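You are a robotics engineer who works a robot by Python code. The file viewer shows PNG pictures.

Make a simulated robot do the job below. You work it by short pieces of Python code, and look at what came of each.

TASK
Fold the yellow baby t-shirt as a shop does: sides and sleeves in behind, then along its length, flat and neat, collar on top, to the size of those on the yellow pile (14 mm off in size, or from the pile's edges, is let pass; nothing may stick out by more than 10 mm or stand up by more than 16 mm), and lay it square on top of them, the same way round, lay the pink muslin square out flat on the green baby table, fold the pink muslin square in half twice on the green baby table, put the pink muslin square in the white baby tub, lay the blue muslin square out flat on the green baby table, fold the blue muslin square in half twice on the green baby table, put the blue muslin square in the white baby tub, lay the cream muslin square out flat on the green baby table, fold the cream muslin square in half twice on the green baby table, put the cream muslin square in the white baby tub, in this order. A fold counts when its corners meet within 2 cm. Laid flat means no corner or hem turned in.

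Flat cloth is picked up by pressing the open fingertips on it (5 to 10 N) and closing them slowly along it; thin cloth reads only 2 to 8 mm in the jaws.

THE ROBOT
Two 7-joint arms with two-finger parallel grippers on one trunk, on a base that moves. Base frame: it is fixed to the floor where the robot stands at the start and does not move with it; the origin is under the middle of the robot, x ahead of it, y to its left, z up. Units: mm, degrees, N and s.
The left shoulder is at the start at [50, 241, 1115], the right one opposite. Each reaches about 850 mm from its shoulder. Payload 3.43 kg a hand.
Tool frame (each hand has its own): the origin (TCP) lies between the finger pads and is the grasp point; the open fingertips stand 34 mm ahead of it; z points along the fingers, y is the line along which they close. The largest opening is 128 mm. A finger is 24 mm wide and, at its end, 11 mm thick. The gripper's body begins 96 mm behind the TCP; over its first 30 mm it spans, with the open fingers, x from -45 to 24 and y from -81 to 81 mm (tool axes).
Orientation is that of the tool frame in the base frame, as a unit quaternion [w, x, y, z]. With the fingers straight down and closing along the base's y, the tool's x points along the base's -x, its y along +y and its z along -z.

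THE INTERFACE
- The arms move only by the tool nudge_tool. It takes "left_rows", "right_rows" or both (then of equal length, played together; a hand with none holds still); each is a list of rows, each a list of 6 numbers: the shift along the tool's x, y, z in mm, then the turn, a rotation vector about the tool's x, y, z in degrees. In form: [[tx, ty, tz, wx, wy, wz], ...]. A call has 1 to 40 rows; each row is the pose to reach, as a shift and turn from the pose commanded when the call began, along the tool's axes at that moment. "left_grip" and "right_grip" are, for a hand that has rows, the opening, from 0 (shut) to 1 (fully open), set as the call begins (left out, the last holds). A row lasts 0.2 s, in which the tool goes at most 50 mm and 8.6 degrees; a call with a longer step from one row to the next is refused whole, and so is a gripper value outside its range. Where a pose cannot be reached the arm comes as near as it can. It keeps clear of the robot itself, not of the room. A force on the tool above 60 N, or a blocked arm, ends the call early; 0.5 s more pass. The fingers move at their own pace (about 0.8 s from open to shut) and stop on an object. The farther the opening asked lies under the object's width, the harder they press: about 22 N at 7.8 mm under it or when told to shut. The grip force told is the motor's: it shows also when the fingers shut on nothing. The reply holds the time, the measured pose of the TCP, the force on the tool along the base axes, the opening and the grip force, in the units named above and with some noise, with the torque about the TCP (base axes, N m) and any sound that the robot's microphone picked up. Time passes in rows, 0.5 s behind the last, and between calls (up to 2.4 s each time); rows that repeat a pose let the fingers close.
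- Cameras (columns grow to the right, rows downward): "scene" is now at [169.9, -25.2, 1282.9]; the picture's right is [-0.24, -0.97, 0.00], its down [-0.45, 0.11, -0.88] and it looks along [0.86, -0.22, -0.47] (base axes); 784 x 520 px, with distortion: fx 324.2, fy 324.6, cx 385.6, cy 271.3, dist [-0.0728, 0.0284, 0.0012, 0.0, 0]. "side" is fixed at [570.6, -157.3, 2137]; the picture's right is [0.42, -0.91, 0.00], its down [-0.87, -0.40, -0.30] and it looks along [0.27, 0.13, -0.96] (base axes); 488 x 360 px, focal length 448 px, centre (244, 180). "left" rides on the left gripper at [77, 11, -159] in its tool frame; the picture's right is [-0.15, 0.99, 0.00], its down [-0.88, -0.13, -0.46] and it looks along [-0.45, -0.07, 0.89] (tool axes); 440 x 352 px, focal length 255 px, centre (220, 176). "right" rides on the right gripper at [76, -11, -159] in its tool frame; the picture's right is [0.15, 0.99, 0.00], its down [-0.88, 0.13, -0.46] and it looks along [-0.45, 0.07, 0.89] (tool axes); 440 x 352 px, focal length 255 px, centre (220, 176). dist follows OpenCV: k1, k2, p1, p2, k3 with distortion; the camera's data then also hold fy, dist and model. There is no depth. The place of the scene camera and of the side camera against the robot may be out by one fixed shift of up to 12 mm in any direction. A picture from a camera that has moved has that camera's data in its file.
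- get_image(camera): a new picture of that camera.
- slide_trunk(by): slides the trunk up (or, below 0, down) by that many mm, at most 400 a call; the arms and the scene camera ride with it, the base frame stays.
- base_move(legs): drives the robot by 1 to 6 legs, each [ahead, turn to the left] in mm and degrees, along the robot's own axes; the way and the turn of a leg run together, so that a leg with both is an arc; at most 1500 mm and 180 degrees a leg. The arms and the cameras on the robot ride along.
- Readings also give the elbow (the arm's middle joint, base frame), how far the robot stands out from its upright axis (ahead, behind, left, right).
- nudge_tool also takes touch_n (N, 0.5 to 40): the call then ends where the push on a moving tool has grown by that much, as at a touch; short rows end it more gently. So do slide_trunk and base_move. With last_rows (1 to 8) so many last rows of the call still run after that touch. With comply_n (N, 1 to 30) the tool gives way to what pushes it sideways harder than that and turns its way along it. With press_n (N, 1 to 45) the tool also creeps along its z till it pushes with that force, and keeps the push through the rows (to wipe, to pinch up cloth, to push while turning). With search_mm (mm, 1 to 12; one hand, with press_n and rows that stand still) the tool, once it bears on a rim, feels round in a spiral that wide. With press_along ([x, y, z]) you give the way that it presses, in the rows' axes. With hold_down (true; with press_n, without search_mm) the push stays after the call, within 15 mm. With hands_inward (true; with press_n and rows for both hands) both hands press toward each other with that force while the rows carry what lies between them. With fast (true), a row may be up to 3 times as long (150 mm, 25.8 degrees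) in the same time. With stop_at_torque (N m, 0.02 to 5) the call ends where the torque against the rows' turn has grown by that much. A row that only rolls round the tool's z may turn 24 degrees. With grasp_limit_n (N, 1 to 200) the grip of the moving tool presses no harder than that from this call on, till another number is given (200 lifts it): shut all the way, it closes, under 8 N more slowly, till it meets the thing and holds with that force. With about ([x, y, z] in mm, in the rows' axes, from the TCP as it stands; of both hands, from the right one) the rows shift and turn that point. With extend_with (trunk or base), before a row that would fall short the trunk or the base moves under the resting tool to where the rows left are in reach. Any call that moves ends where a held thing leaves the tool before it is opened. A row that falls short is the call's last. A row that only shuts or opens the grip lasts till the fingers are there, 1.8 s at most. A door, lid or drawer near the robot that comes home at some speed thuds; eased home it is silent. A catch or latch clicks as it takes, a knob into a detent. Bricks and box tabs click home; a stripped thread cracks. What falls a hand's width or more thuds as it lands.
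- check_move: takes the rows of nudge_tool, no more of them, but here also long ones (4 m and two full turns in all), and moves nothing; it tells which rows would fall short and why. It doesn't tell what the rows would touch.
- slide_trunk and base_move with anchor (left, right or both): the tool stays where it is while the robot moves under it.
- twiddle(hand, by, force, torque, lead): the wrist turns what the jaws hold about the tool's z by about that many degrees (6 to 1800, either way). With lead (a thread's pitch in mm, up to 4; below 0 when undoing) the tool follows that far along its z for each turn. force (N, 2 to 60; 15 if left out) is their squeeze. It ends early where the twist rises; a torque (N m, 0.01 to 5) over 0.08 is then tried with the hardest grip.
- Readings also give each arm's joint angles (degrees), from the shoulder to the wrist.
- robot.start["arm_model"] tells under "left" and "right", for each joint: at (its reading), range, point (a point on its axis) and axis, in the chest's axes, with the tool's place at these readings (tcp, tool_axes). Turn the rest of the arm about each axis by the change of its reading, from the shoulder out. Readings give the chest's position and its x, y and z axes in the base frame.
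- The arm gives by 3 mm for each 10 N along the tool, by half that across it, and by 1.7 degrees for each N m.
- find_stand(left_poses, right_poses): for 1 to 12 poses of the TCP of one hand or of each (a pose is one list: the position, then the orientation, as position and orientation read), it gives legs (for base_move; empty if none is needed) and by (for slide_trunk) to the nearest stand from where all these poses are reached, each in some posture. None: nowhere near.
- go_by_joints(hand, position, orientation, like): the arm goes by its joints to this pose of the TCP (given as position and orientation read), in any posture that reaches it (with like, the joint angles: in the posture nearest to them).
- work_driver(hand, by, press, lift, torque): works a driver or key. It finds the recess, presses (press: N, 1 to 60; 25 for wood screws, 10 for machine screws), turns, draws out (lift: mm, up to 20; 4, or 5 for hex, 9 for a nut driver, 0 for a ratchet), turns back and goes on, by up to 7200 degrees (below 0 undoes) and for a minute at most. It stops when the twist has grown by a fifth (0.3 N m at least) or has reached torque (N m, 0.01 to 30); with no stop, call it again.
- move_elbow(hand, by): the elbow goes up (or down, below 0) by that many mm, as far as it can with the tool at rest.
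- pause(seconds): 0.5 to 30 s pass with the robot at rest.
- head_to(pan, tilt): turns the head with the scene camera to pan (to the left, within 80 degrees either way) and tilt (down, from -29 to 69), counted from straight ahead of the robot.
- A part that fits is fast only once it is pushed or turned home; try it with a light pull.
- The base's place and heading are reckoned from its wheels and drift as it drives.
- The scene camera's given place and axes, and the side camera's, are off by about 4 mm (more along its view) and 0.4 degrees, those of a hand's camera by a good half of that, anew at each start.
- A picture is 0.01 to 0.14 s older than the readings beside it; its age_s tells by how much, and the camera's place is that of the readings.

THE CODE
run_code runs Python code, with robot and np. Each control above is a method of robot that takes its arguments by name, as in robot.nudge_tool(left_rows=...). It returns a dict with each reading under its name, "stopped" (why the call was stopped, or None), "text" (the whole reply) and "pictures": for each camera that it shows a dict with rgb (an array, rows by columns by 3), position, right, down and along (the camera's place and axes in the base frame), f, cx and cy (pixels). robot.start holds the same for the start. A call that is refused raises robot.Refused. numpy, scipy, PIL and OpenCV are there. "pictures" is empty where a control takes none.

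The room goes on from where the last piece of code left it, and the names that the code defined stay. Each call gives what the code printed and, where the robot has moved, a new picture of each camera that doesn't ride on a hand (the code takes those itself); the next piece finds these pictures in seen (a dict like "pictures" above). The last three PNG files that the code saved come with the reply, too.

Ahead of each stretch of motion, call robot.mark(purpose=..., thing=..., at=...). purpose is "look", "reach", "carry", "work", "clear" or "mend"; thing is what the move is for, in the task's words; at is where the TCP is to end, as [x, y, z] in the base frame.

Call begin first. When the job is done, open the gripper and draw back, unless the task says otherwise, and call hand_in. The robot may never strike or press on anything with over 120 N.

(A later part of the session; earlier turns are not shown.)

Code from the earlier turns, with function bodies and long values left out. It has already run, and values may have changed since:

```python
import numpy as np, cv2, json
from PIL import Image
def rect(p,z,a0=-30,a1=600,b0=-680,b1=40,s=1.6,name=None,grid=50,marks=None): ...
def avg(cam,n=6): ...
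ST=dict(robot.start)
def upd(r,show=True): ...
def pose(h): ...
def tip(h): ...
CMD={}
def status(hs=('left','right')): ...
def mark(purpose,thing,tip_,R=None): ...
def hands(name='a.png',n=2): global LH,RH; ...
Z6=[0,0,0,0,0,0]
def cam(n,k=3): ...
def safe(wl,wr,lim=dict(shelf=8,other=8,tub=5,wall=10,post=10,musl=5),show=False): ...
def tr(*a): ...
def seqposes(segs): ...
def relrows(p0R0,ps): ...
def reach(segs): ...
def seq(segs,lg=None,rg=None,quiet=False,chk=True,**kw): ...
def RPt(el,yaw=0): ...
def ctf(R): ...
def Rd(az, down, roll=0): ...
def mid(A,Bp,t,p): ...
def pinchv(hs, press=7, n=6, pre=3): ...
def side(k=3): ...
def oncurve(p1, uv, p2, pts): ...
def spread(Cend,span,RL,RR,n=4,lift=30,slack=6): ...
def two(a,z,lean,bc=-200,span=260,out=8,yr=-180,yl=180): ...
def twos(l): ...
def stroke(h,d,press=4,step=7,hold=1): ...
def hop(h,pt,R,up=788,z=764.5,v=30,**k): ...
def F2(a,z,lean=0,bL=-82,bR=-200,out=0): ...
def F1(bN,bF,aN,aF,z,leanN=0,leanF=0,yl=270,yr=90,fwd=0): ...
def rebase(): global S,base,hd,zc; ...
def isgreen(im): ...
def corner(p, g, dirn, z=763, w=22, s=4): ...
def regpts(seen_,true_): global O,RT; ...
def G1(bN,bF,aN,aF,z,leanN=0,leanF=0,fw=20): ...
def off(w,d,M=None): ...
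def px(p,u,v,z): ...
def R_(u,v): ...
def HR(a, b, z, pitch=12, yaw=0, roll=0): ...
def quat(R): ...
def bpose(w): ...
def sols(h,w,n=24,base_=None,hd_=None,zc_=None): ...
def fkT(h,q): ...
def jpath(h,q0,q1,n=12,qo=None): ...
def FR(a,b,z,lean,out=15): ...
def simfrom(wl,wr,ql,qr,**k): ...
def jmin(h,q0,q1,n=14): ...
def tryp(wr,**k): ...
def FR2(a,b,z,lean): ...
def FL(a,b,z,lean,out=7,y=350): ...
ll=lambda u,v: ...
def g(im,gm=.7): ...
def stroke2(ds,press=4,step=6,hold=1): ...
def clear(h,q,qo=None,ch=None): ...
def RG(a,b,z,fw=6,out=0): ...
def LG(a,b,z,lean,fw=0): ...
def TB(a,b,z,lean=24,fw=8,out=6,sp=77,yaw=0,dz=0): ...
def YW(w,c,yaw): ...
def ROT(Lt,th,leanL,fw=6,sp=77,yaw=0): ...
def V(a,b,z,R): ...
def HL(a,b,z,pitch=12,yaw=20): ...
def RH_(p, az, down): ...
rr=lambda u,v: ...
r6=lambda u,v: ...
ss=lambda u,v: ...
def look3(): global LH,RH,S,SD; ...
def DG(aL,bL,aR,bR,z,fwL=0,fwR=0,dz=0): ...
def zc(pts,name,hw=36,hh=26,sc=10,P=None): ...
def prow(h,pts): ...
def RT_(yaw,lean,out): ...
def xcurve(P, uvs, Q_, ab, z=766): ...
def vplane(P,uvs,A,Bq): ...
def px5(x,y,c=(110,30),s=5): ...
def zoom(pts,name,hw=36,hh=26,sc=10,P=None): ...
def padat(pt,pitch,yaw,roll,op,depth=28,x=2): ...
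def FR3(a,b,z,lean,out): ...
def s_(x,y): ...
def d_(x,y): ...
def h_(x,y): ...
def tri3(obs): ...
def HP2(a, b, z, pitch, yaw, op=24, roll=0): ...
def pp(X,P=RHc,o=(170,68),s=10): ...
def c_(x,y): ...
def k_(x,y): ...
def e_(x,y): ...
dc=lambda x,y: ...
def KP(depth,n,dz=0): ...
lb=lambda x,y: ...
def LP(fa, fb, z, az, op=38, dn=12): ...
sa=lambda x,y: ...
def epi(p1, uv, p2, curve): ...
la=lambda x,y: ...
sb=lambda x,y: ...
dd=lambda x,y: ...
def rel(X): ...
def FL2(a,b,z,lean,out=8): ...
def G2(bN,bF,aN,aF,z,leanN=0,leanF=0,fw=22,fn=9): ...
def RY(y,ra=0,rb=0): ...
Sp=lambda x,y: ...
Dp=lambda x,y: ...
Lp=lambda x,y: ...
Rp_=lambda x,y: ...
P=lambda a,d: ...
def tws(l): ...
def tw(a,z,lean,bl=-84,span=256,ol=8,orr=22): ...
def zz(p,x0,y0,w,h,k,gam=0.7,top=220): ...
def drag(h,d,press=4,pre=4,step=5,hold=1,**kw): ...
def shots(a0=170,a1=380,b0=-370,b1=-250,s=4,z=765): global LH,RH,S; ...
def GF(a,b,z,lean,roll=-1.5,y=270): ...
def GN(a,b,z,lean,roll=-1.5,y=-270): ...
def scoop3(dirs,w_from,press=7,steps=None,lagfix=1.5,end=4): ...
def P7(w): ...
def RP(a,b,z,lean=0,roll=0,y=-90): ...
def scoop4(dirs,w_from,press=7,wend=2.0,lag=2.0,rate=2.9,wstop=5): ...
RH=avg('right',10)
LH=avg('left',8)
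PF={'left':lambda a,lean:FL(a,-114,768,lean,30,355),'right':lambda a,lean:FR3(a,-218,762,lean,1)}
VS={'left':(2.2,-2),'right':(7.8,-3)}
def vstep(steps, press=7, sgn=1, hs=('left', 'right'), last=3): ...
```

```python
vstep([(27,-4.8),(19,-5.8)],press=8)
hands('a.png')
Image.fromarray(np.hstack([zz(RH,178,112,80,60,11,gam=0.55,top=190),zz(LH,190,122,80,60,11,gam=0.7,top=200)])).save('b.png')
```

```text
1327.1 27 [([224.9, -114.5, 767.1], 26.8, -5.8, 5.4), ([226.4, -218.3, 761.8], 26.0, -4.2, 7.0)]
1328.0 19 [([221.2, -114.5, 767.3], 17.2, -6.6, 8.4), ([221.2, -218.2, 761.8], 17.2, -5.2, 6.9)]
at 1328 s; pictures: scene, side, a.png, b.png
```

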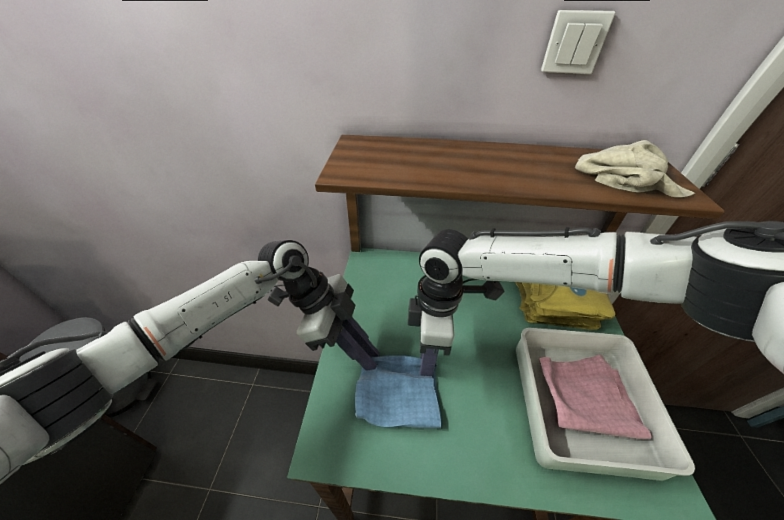

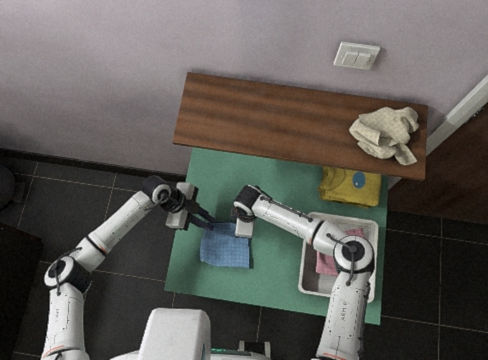

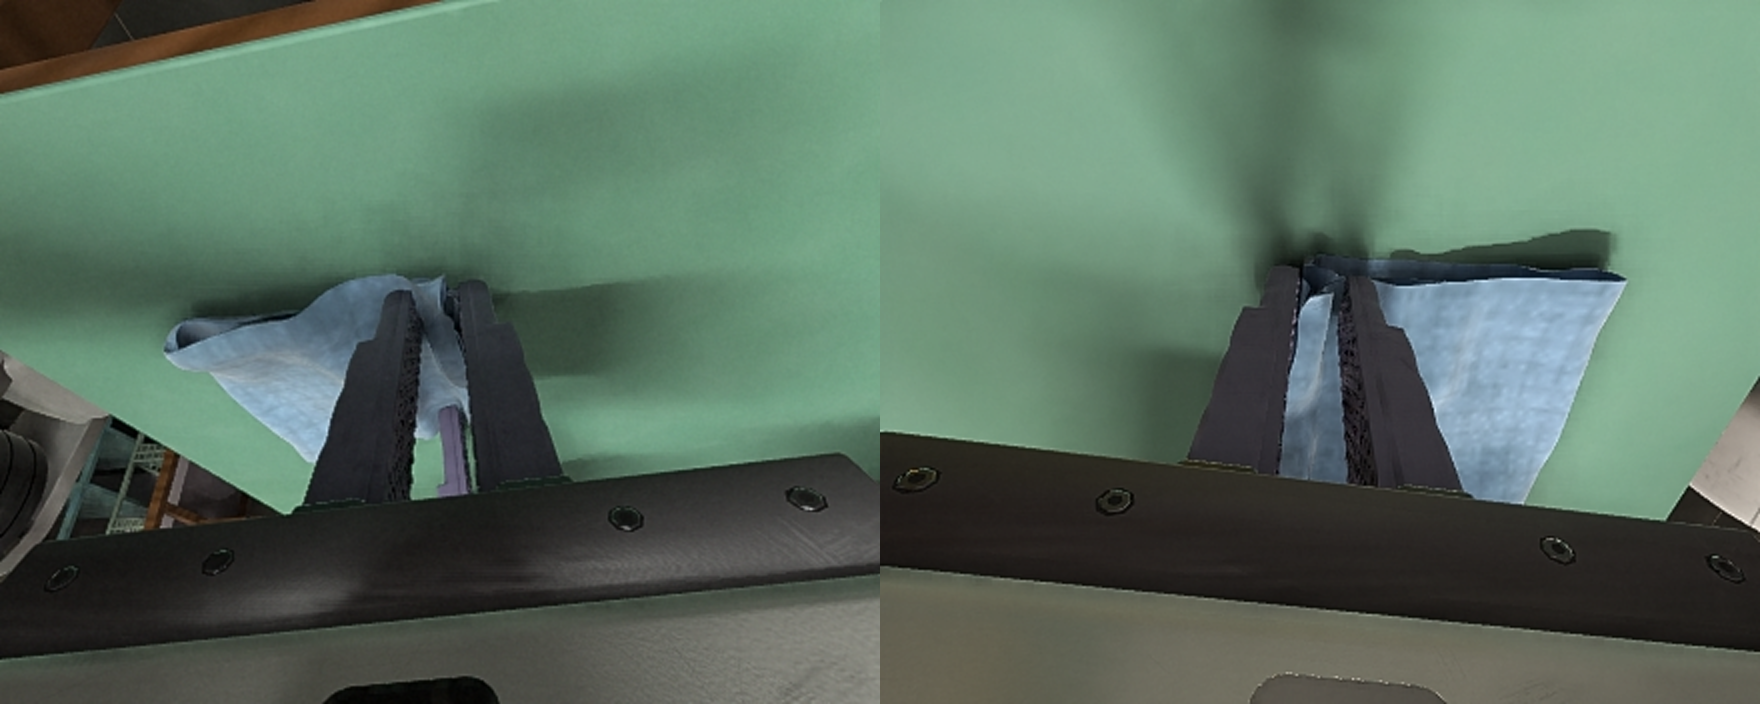

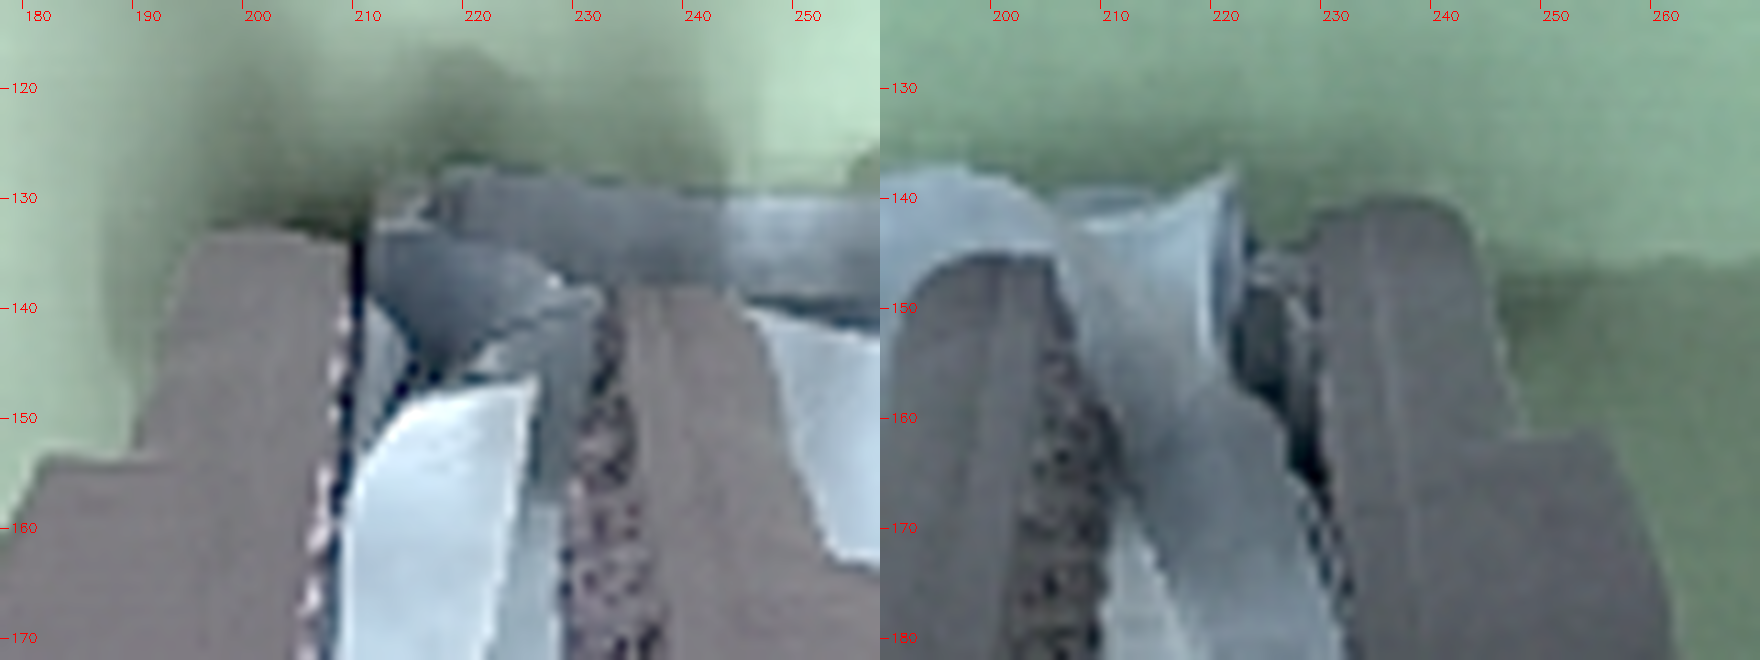

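```python
vstep([(0,-6.5)],press=8,last=4)
status()
CMD['left']=CMD['right']=None
WL=[FL(213,-114,778,-5,30,355),FL(196,-114,812,2,31,355)]; WR=[FR3(213,-218,773,-5,1),FR3(196,-218,808,2,1)]
mark('carry','blue muslin square',(125,-568,785))
seq([dict(left=WL,right=WR,v=12)])
hands('a.png'); shots(80,290,-260,-70,3,765)
```

```text
1329.2 0 [([214.6, -114.7, 767.5], 9.4, -6.9, 8.6), ([213.6, -218.0, 762.8], 3.2, -6.2, 6.8)]
left tip [ 214.6 -114.7  767.5] z [-0.1, -0.5, -0.86] w 9.4 gf 21.7 F [2.  0.3 8.6] q [51.0, 22.0, -63.0, 71.0, -98.0, 75.0, 118.0] el [ -10.  182. 1028.]
right tip [ 213.6 -218.   762.8] z [-0.11, 0.02, -0.99] w 3.2 gf 22.2 F [2.1 0.2 6.8] q [78.0, 19.0, -106.0, 78.0, 89.0, -70.0, -25.0] el [ 119. -473. 1141.]
t 1331.0 rows 7
left tip [ 194.4 -114.7  810.9] z [0.02, -0.51, -0.86] w 9.2 gf 22.0 F [-0.8 -0.5  2. ] q [49.0, 31.0, -62.0, 92.0, -103.0, 72.0, 127.0] el [ -35.  224. 1033.]
right tip [ 193.4 -218.4  806.3] z [0.03, 0.02, -1.0] w 3.0 gf 22.0 F [-0.3 -0.2 -0.7] q [84.0, 24.0, -106.0, 96.0, 81.0, -71.0, -9.0] el [ 118. -500. 1171.]
at 1331 s; pictures: scene, side, a.png, b.png
```

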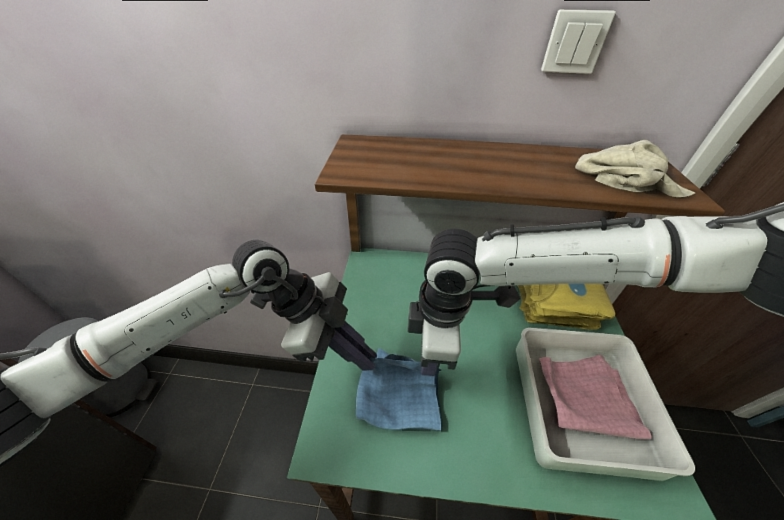

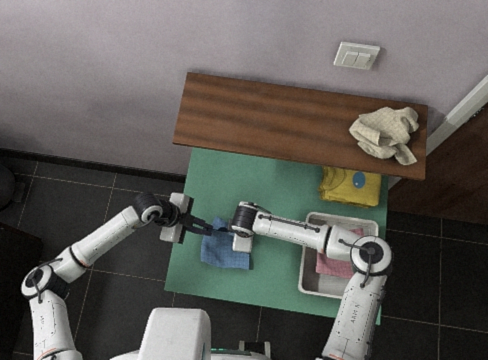

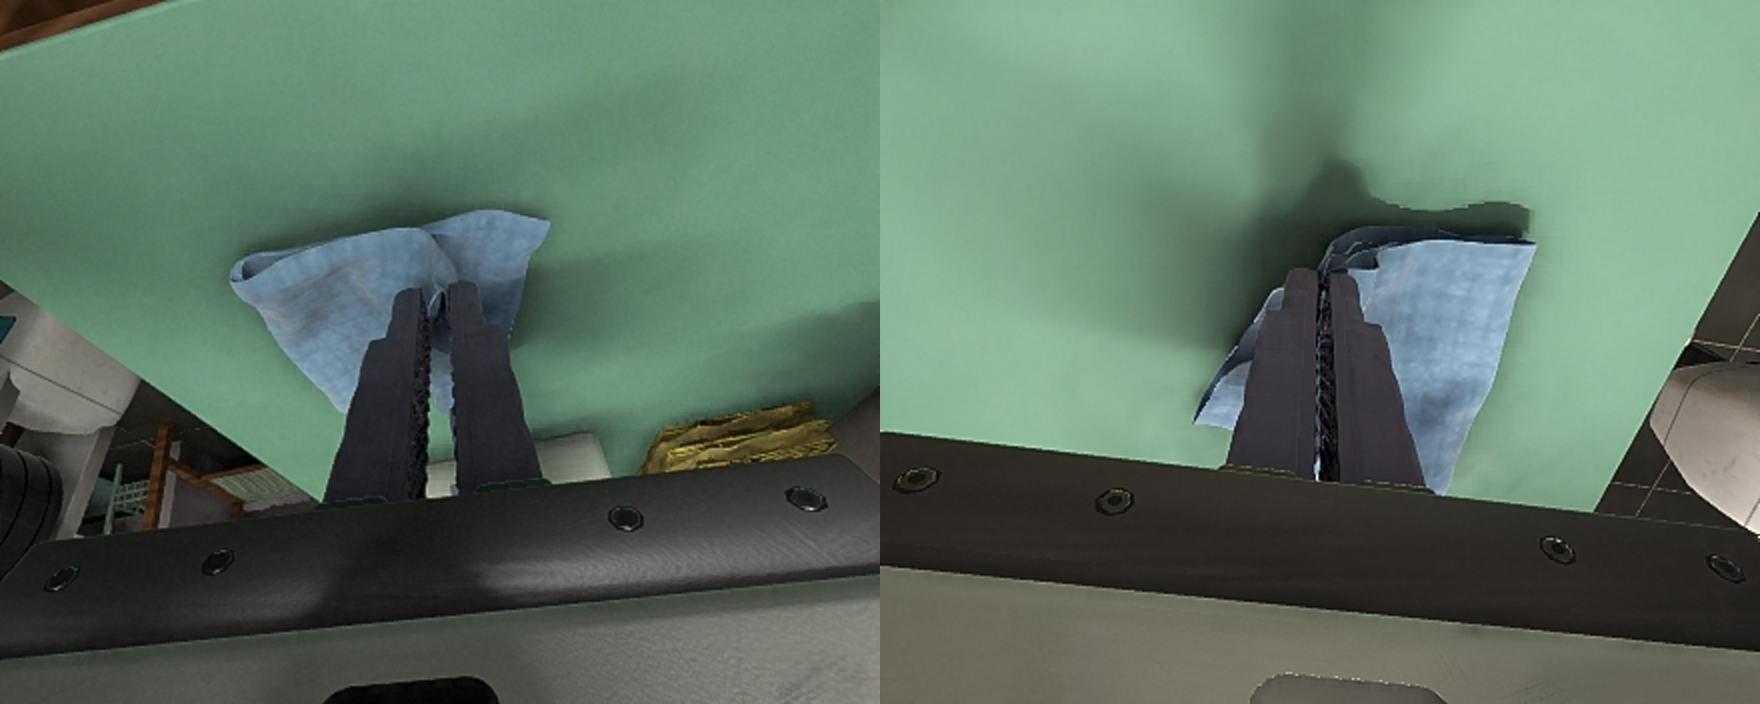

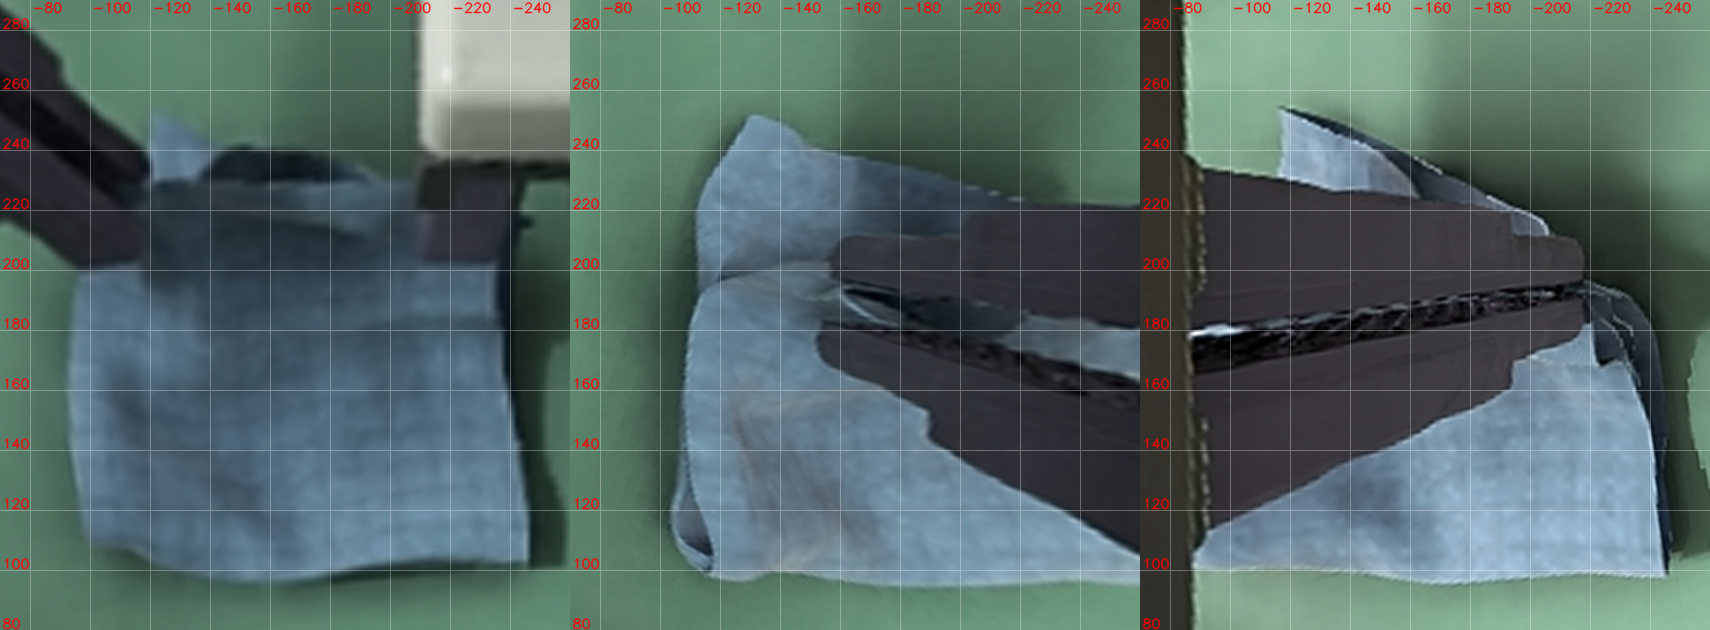

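```python
mark('mend','blue muslin square',(228,-116,768))
seq([dict(left=[FL(213,-114,780,-2,30,355)],right=[FR3(212,-218,782,-2,1)],v=12)],quiet=True)
seq([dict(left=[FL(228,-116,784,-2,30,355)],v=8,hold=1)],lg=64)
hands('a.png'); shots(80,290,-260,-70,3,765)
```

```text
t 1333.6 rows 5
left tip [ 227.7 -116.2  784.4] z [-0.03, -0.5, -0.86] w 64.4 gf 0.0 F [ 0.1 -0.9  2.8] q [51.0, 24.0, -63.0, 76.0, -100.0, 73.0, 119.0] el [ -11.  191. 1032.]
at 1334 s; pictures: scene, side, a.png, b.png
```

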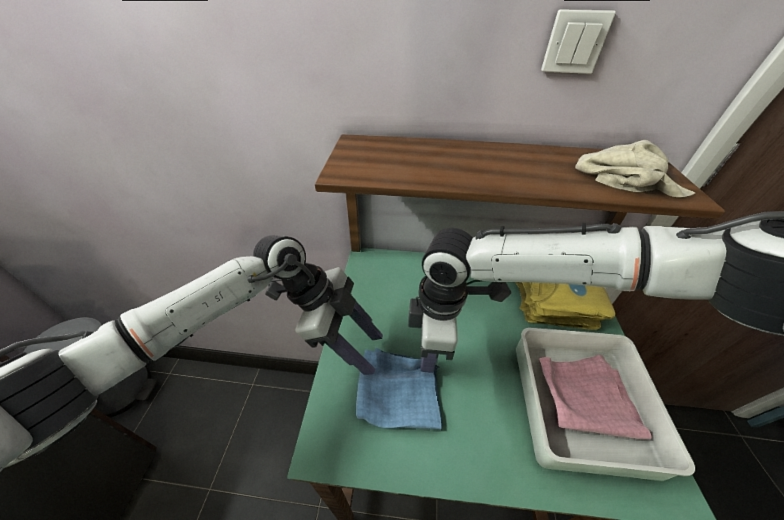

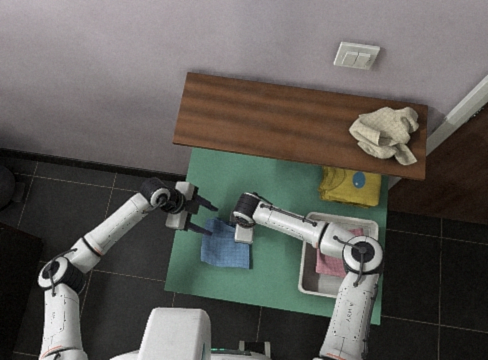

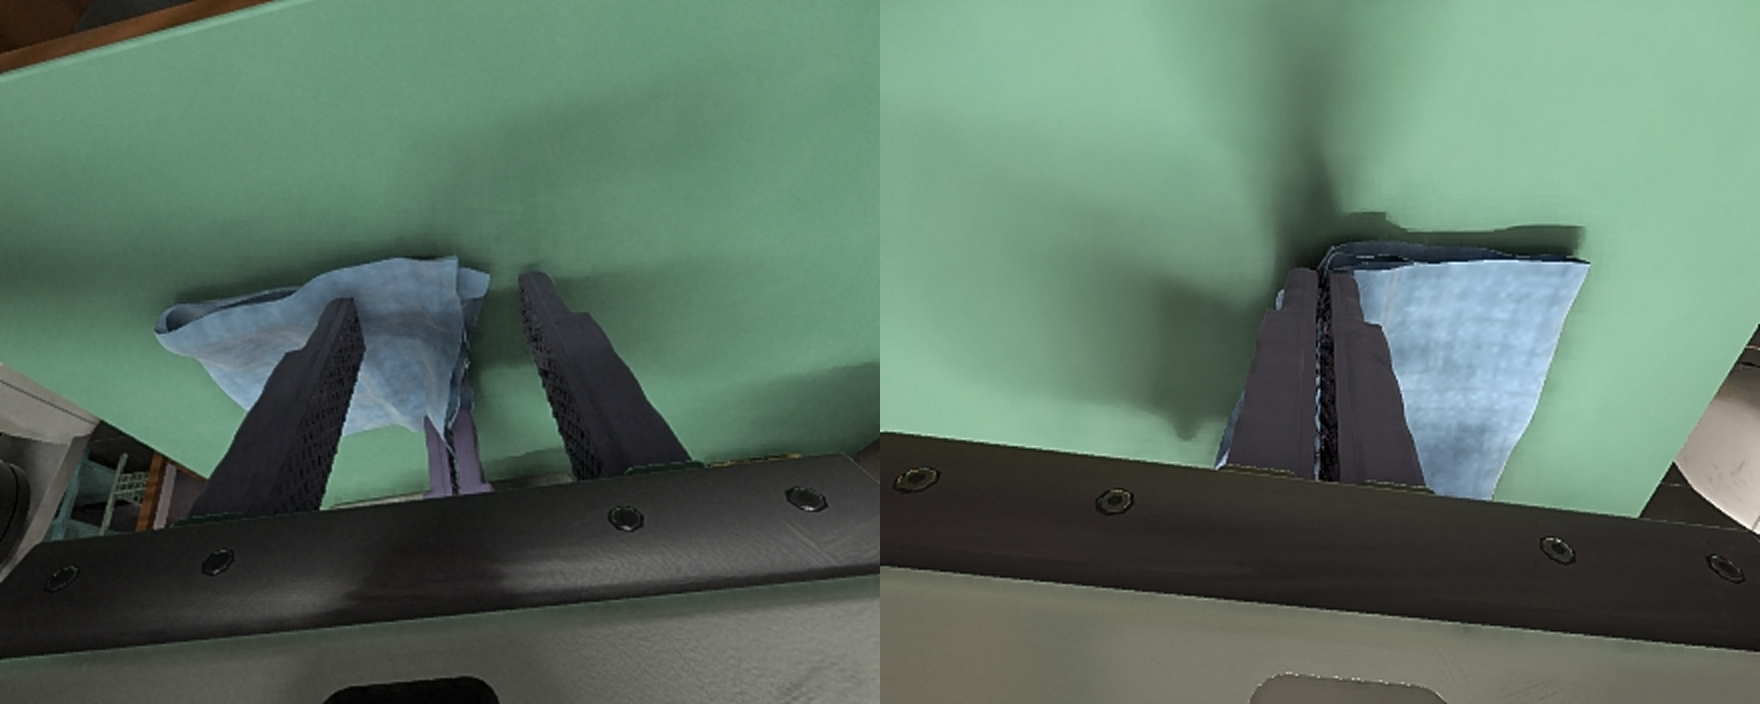

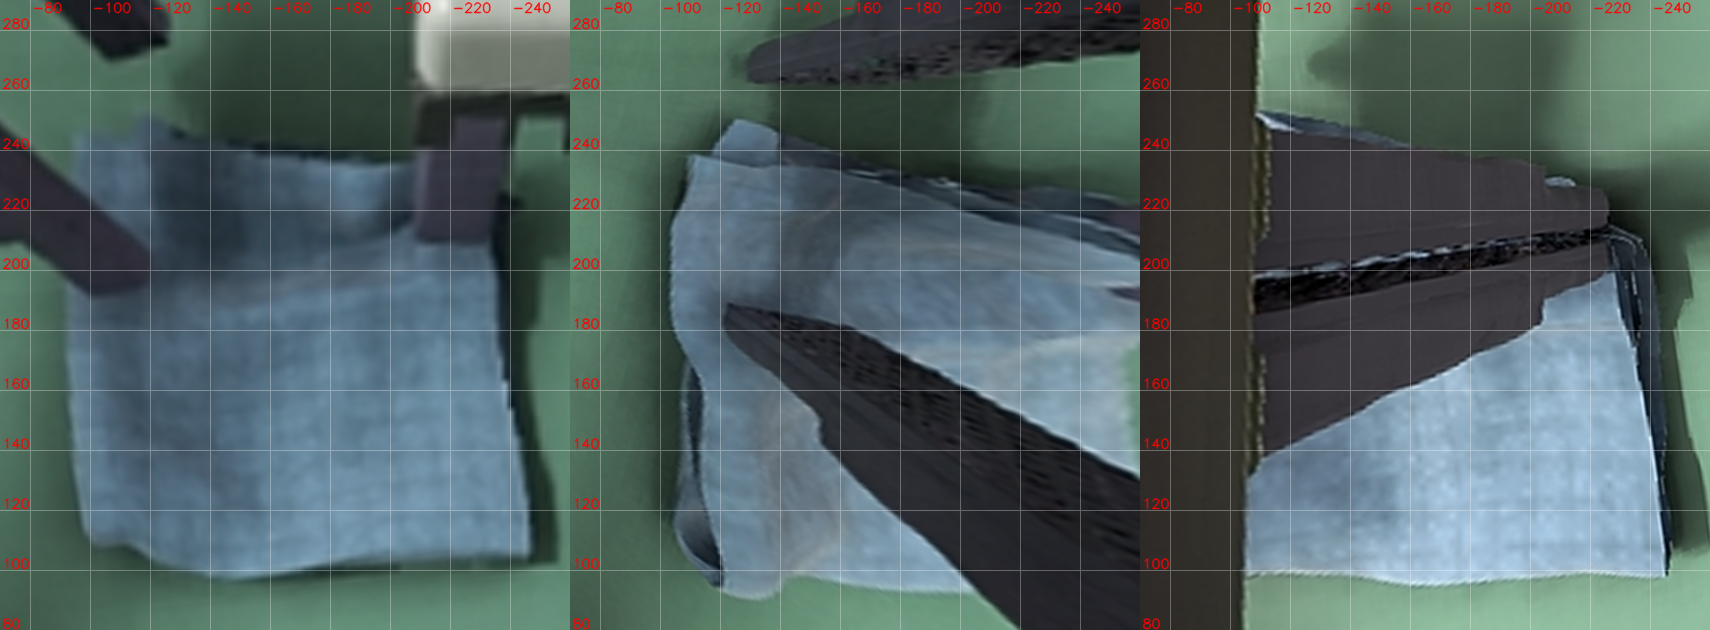

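```python
PF['left']=lambda a,lean:FL(a,-129,768,lean,30,355)
seq([dict(left=[FL(229,-128,778,-2.5,30,355),FL(229,-129,770,-2.5,30,355)],v=9)],lg=58,quiet=True)
upd(robot.nudge_tool(left_rows=[Z6]*4,press_n=8)); CMD['left']=None; status(['left'])
VS['left']=(58+3,-2.5)
vstep([(49,-2.7),(40,-3),(31,-3.6),(23,-4.4),(15,-5.3),(0,-6)],press=8,hs=('left',),last=4)
CMD['left']=None
WL=[FL(202,-129,778,-5,30,355),FL(188,-126,812,2,31,355)]; WR=[FR3(211,-218,786,-2,1),FR3(192,-216,816,2,1)]
seq([dict(left=WL,right=WR,v=12)])
hands('a.png'); shots(80,290,-260,-70,3,765)
```

```text
left tip [ 229.  -131.   768.1] z [-0.03, -0.5, -0.86] w 57.6 gf 0.1 F [-1.1  1.9  7.5] q [51.0, 21.0, -64.0, 72.0, -101.0, 71.0, 118.0] el [  -7.  176. 1027.]
1336.8 49 [([222.5, -131.8, 768.0], 49.0, -2.6, 9.3)]
1337.5 40 [([219.9, -132.0, 768.0], 39.6, -2.5, 8.6)]
1338.2 31 [([215.3, -131.8, 767.9], 29.2, -3.0, 7.4)]
1339.2 23 [([211.9, -132.1, 768.0], 22.4, -3.7, 8.4)]
1340.0 15 [([207.8, -132.2, 768.1], 13.2, -4.7, 6.0)]
1341.0 0 [([204.3, -132.8, 768.1], 2.8, -4.8, 9.7)]
t 1342.9 rows 7
left tip [ 184.8 -126.1  810.6] z [0.02, -0.51, -0.86] w 2.8 gf 22.3 F [-0.4 -1.9  1.9] q [48.0, 30.0, -63.0, 94.0, -104.0, 71.0, 129.0] el [ -35.  222. 1030.]
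right tip [ 192.7 -216.1  815.9] z [0.03, 0.02, -1.0] w 3.0 gf 22.1 F [-0.8  1.  -1.1] q [85.0, 24.0, -106.0, 97.0, 81.0, -71.0, -9.0] el [ 119. -499. 1178.]
at 1343 s; pictures: scene, side, a.png, b.png
```

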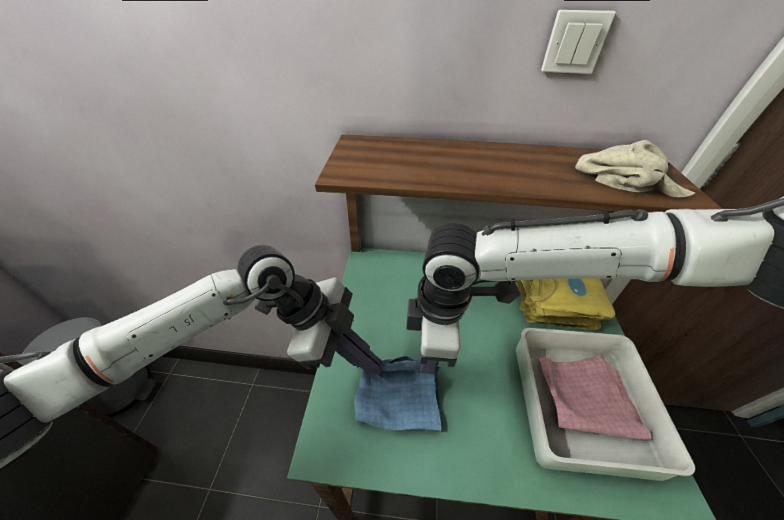

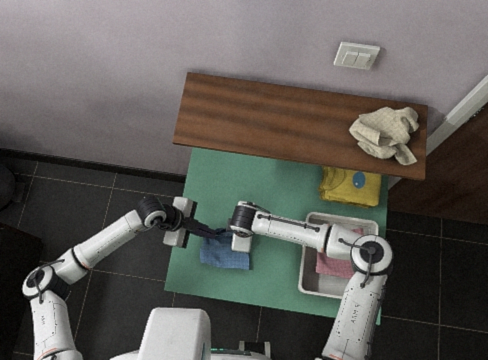

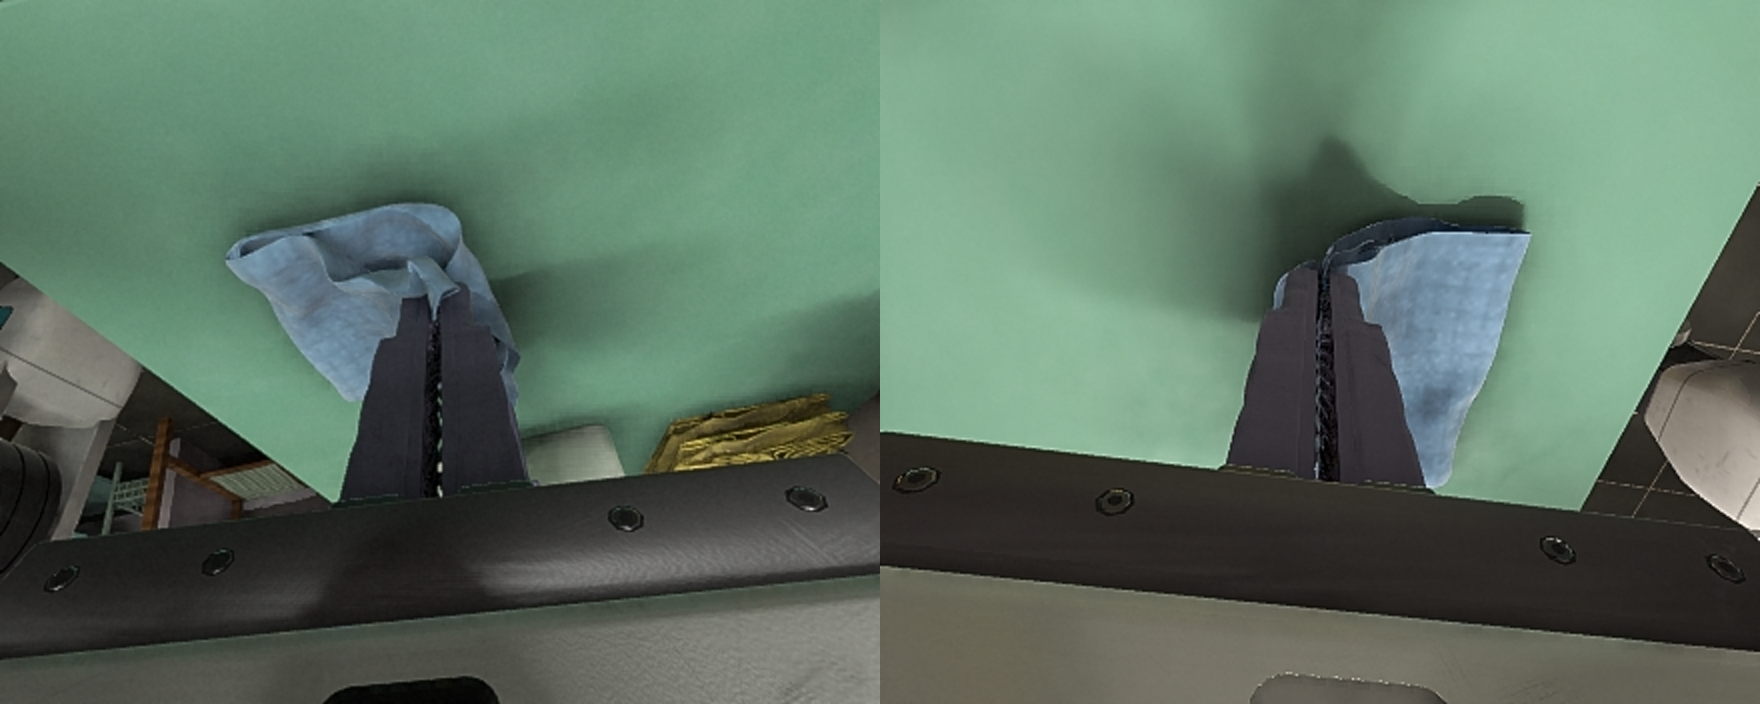

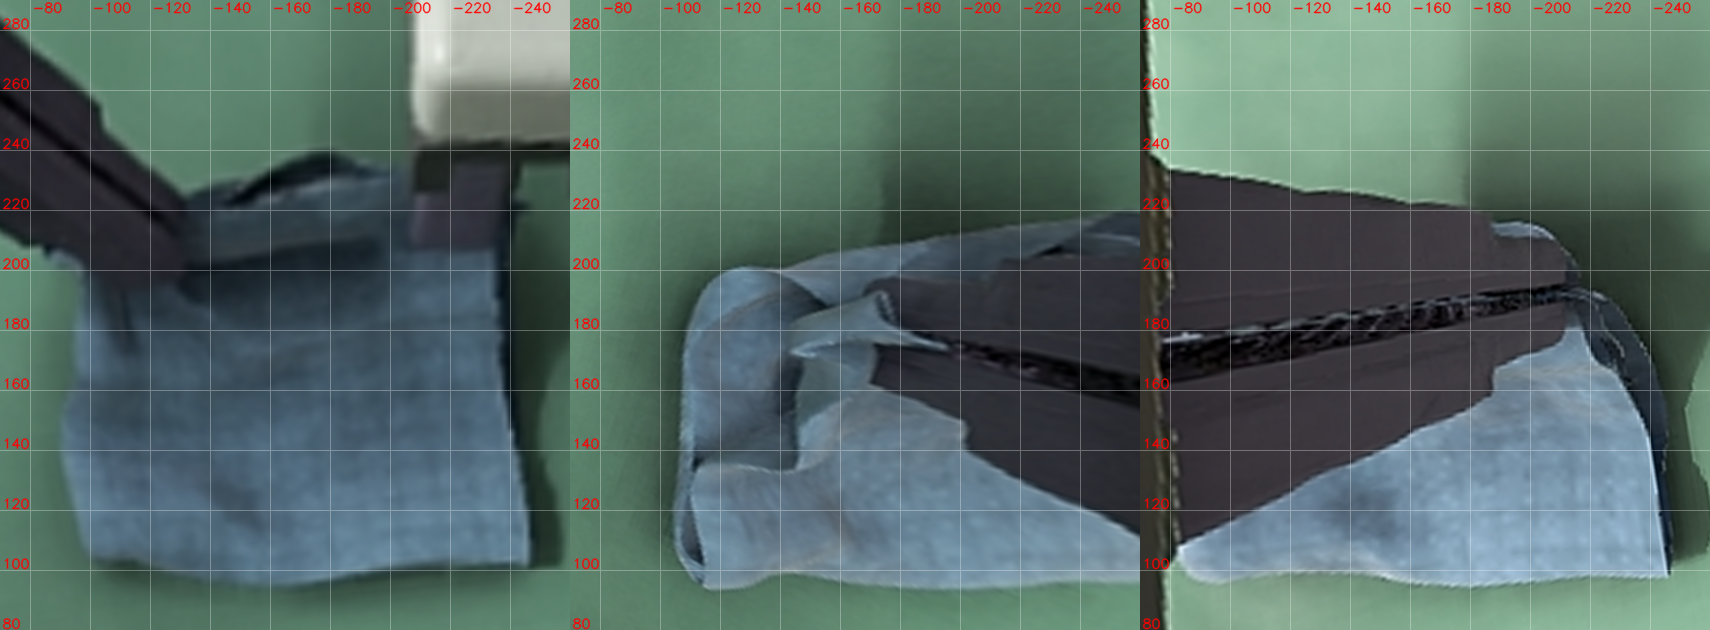

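```python
import inspect
status()
```

```text
left tip [ 184.8 -126.1  810.6] z [0.02, -0.51, -0.86] w 2.8 gf 22.3 F [-0.4 -1.9  1.9] q [48.0, 30.0, -63.0, 94.0, -104.0, 71.0, 129.0] el [ -35.  222. 1030.]
right tip [ 192.7 -216.1  815.9] z [0.03, 0.02, -1.0] w 3.0 gf 22.1 F [-0.8  1.  -1.1] q [85.0, 24.0, -106.0, 97.0, 81.0, -71.0, -9.0] el [ 119. -499. 1178.]
at 1343 s; pictures: none, as the robot has not moved
```

```python
hands('a.png')
S=cam('scene',3); SD=side(3)
Image.fromarray(cv2.resize(S['rgb'],None,fx=2,fy=2,interpolation=cv2.INTER_CUBIC)).save('b.png')
rect(SD,790,0,400,-680,0,2,'c.png')
```

```text
at 1343 s; pictures: a.png, b.png, c.png
```

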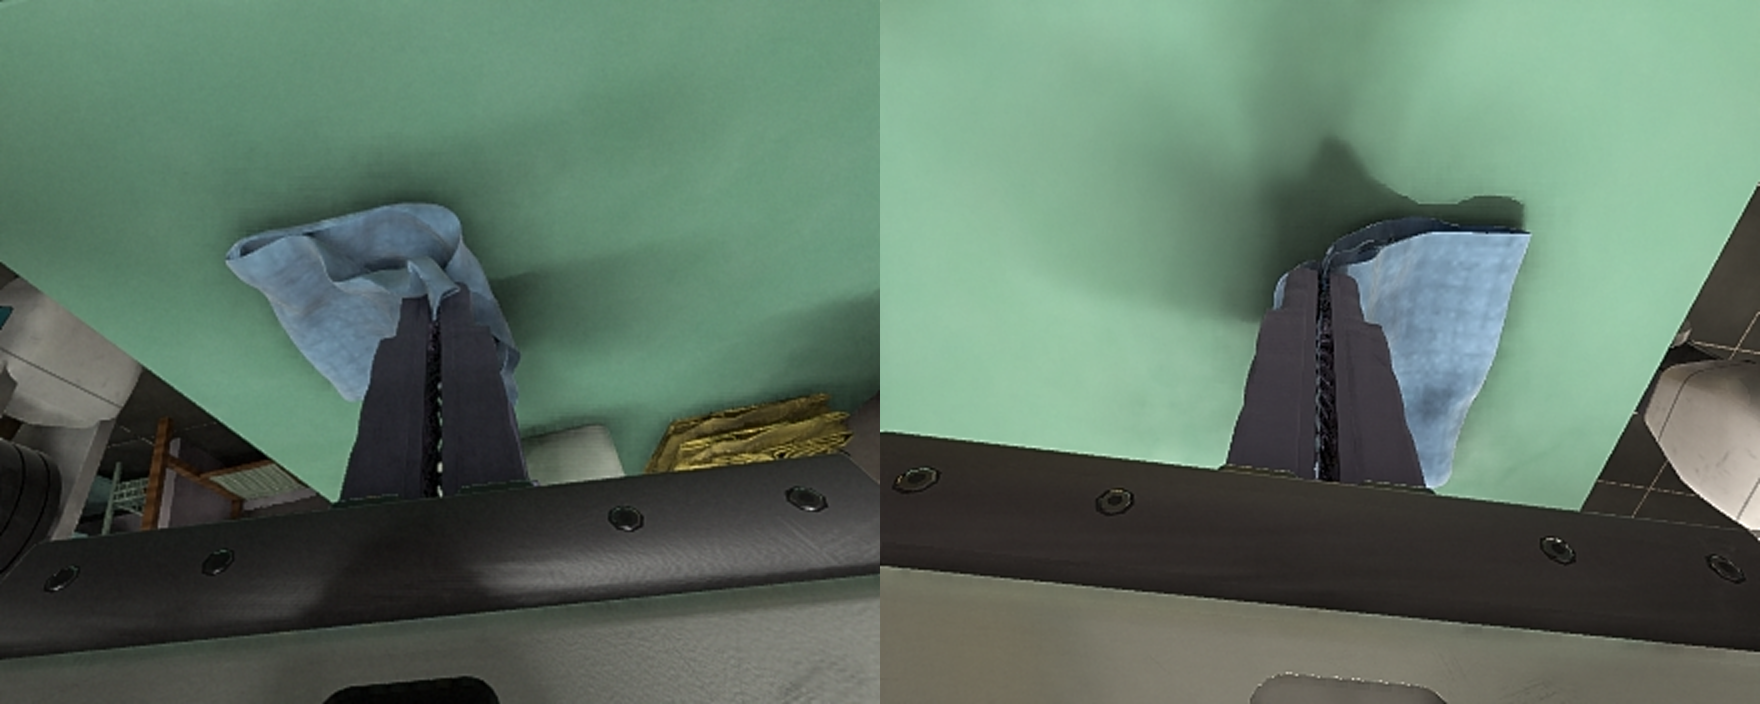

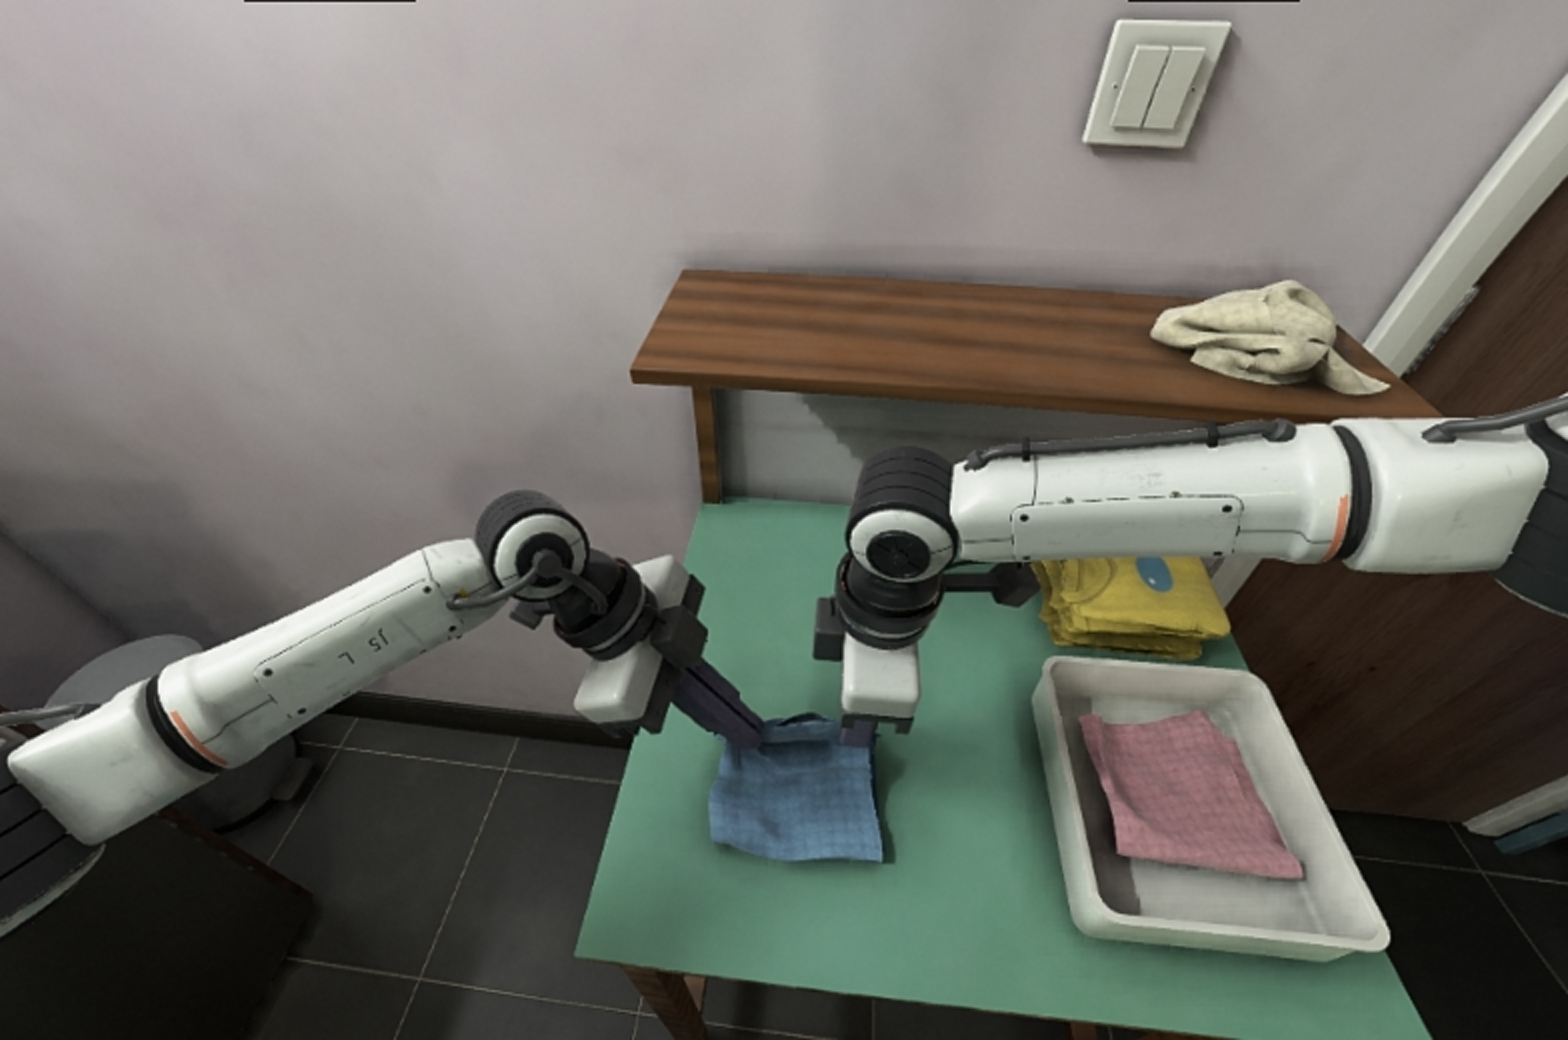

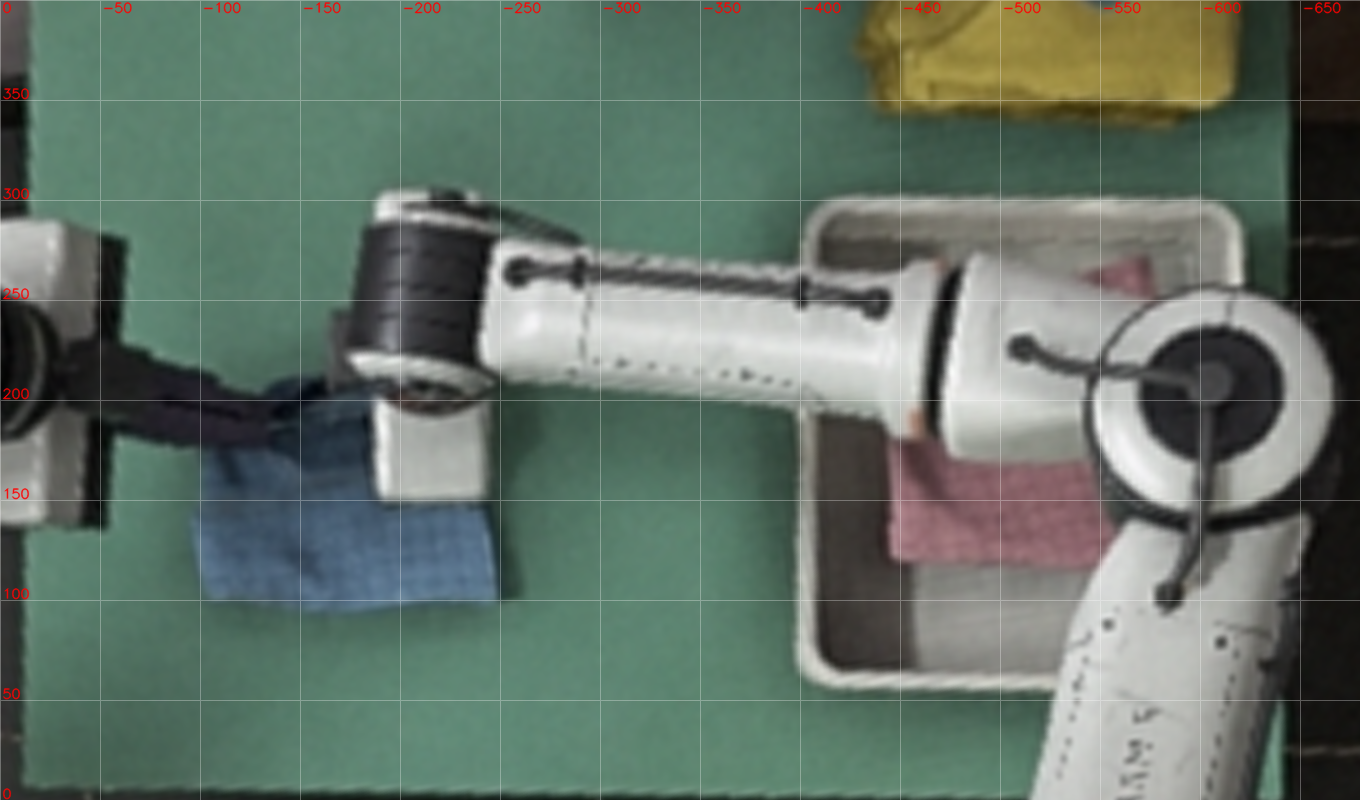

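```python
def CB(a,b,z,lean,out,sp=90,dz=6,da=5,y=355,outr=2):
    return FL(a,b,z,lean,out,y),FR3(a+da,b-sp,z+dz,lean,outr)
P=[CB(182,-130,860,5,32),CB(190,-160,915,12,34),CB(210,-235,958,20,37)]
wl=[p[0] for p in P]; wr=[p[1] for p in P]
safe(wl,wr)
mark('carry','blue muslin square',(100,-556,788),FR3(0,0,0,10,2)[1])
seq([dict(left=wl,right=wr,v=16)])
hands('a.png')
S=cam('scene',3); SD=side(3)
Image.fromarray(zz(S,330,200,300,260,4)).save('b.png')
```

```text
{'shelf': 106.0, 'musl': 146.0, 'tub': 141.0, 'table': 41.0, 'wall': 300.0, 'post': 279.0, 'pile': 196.0, 'other': 67.0}
t 1346.5 rows 15
left tip [ 209.  -235.7  958.3] z [0.27, -0.6, -0.75] w 2.8 gf 22.4 F [-1.3 -2.5  1.5] q [57.0, 21.0, -61.0, 108.0, -118.0, 71.0, 145.0] el [  11.  179. 1056.]
right tip [ 215.8 -324.7  963.8] z [0.34, 0.04, -0.94] w 3.0 gf 21.9 F [-1.2  0.3 -2. ] q [103.0, 51.0, -102.0, 125.0, 76.0, -78.0, -8.0] el [  51. -625. 1251.]
at 1347 s; pictures: scene, side, a.png, b.png
```

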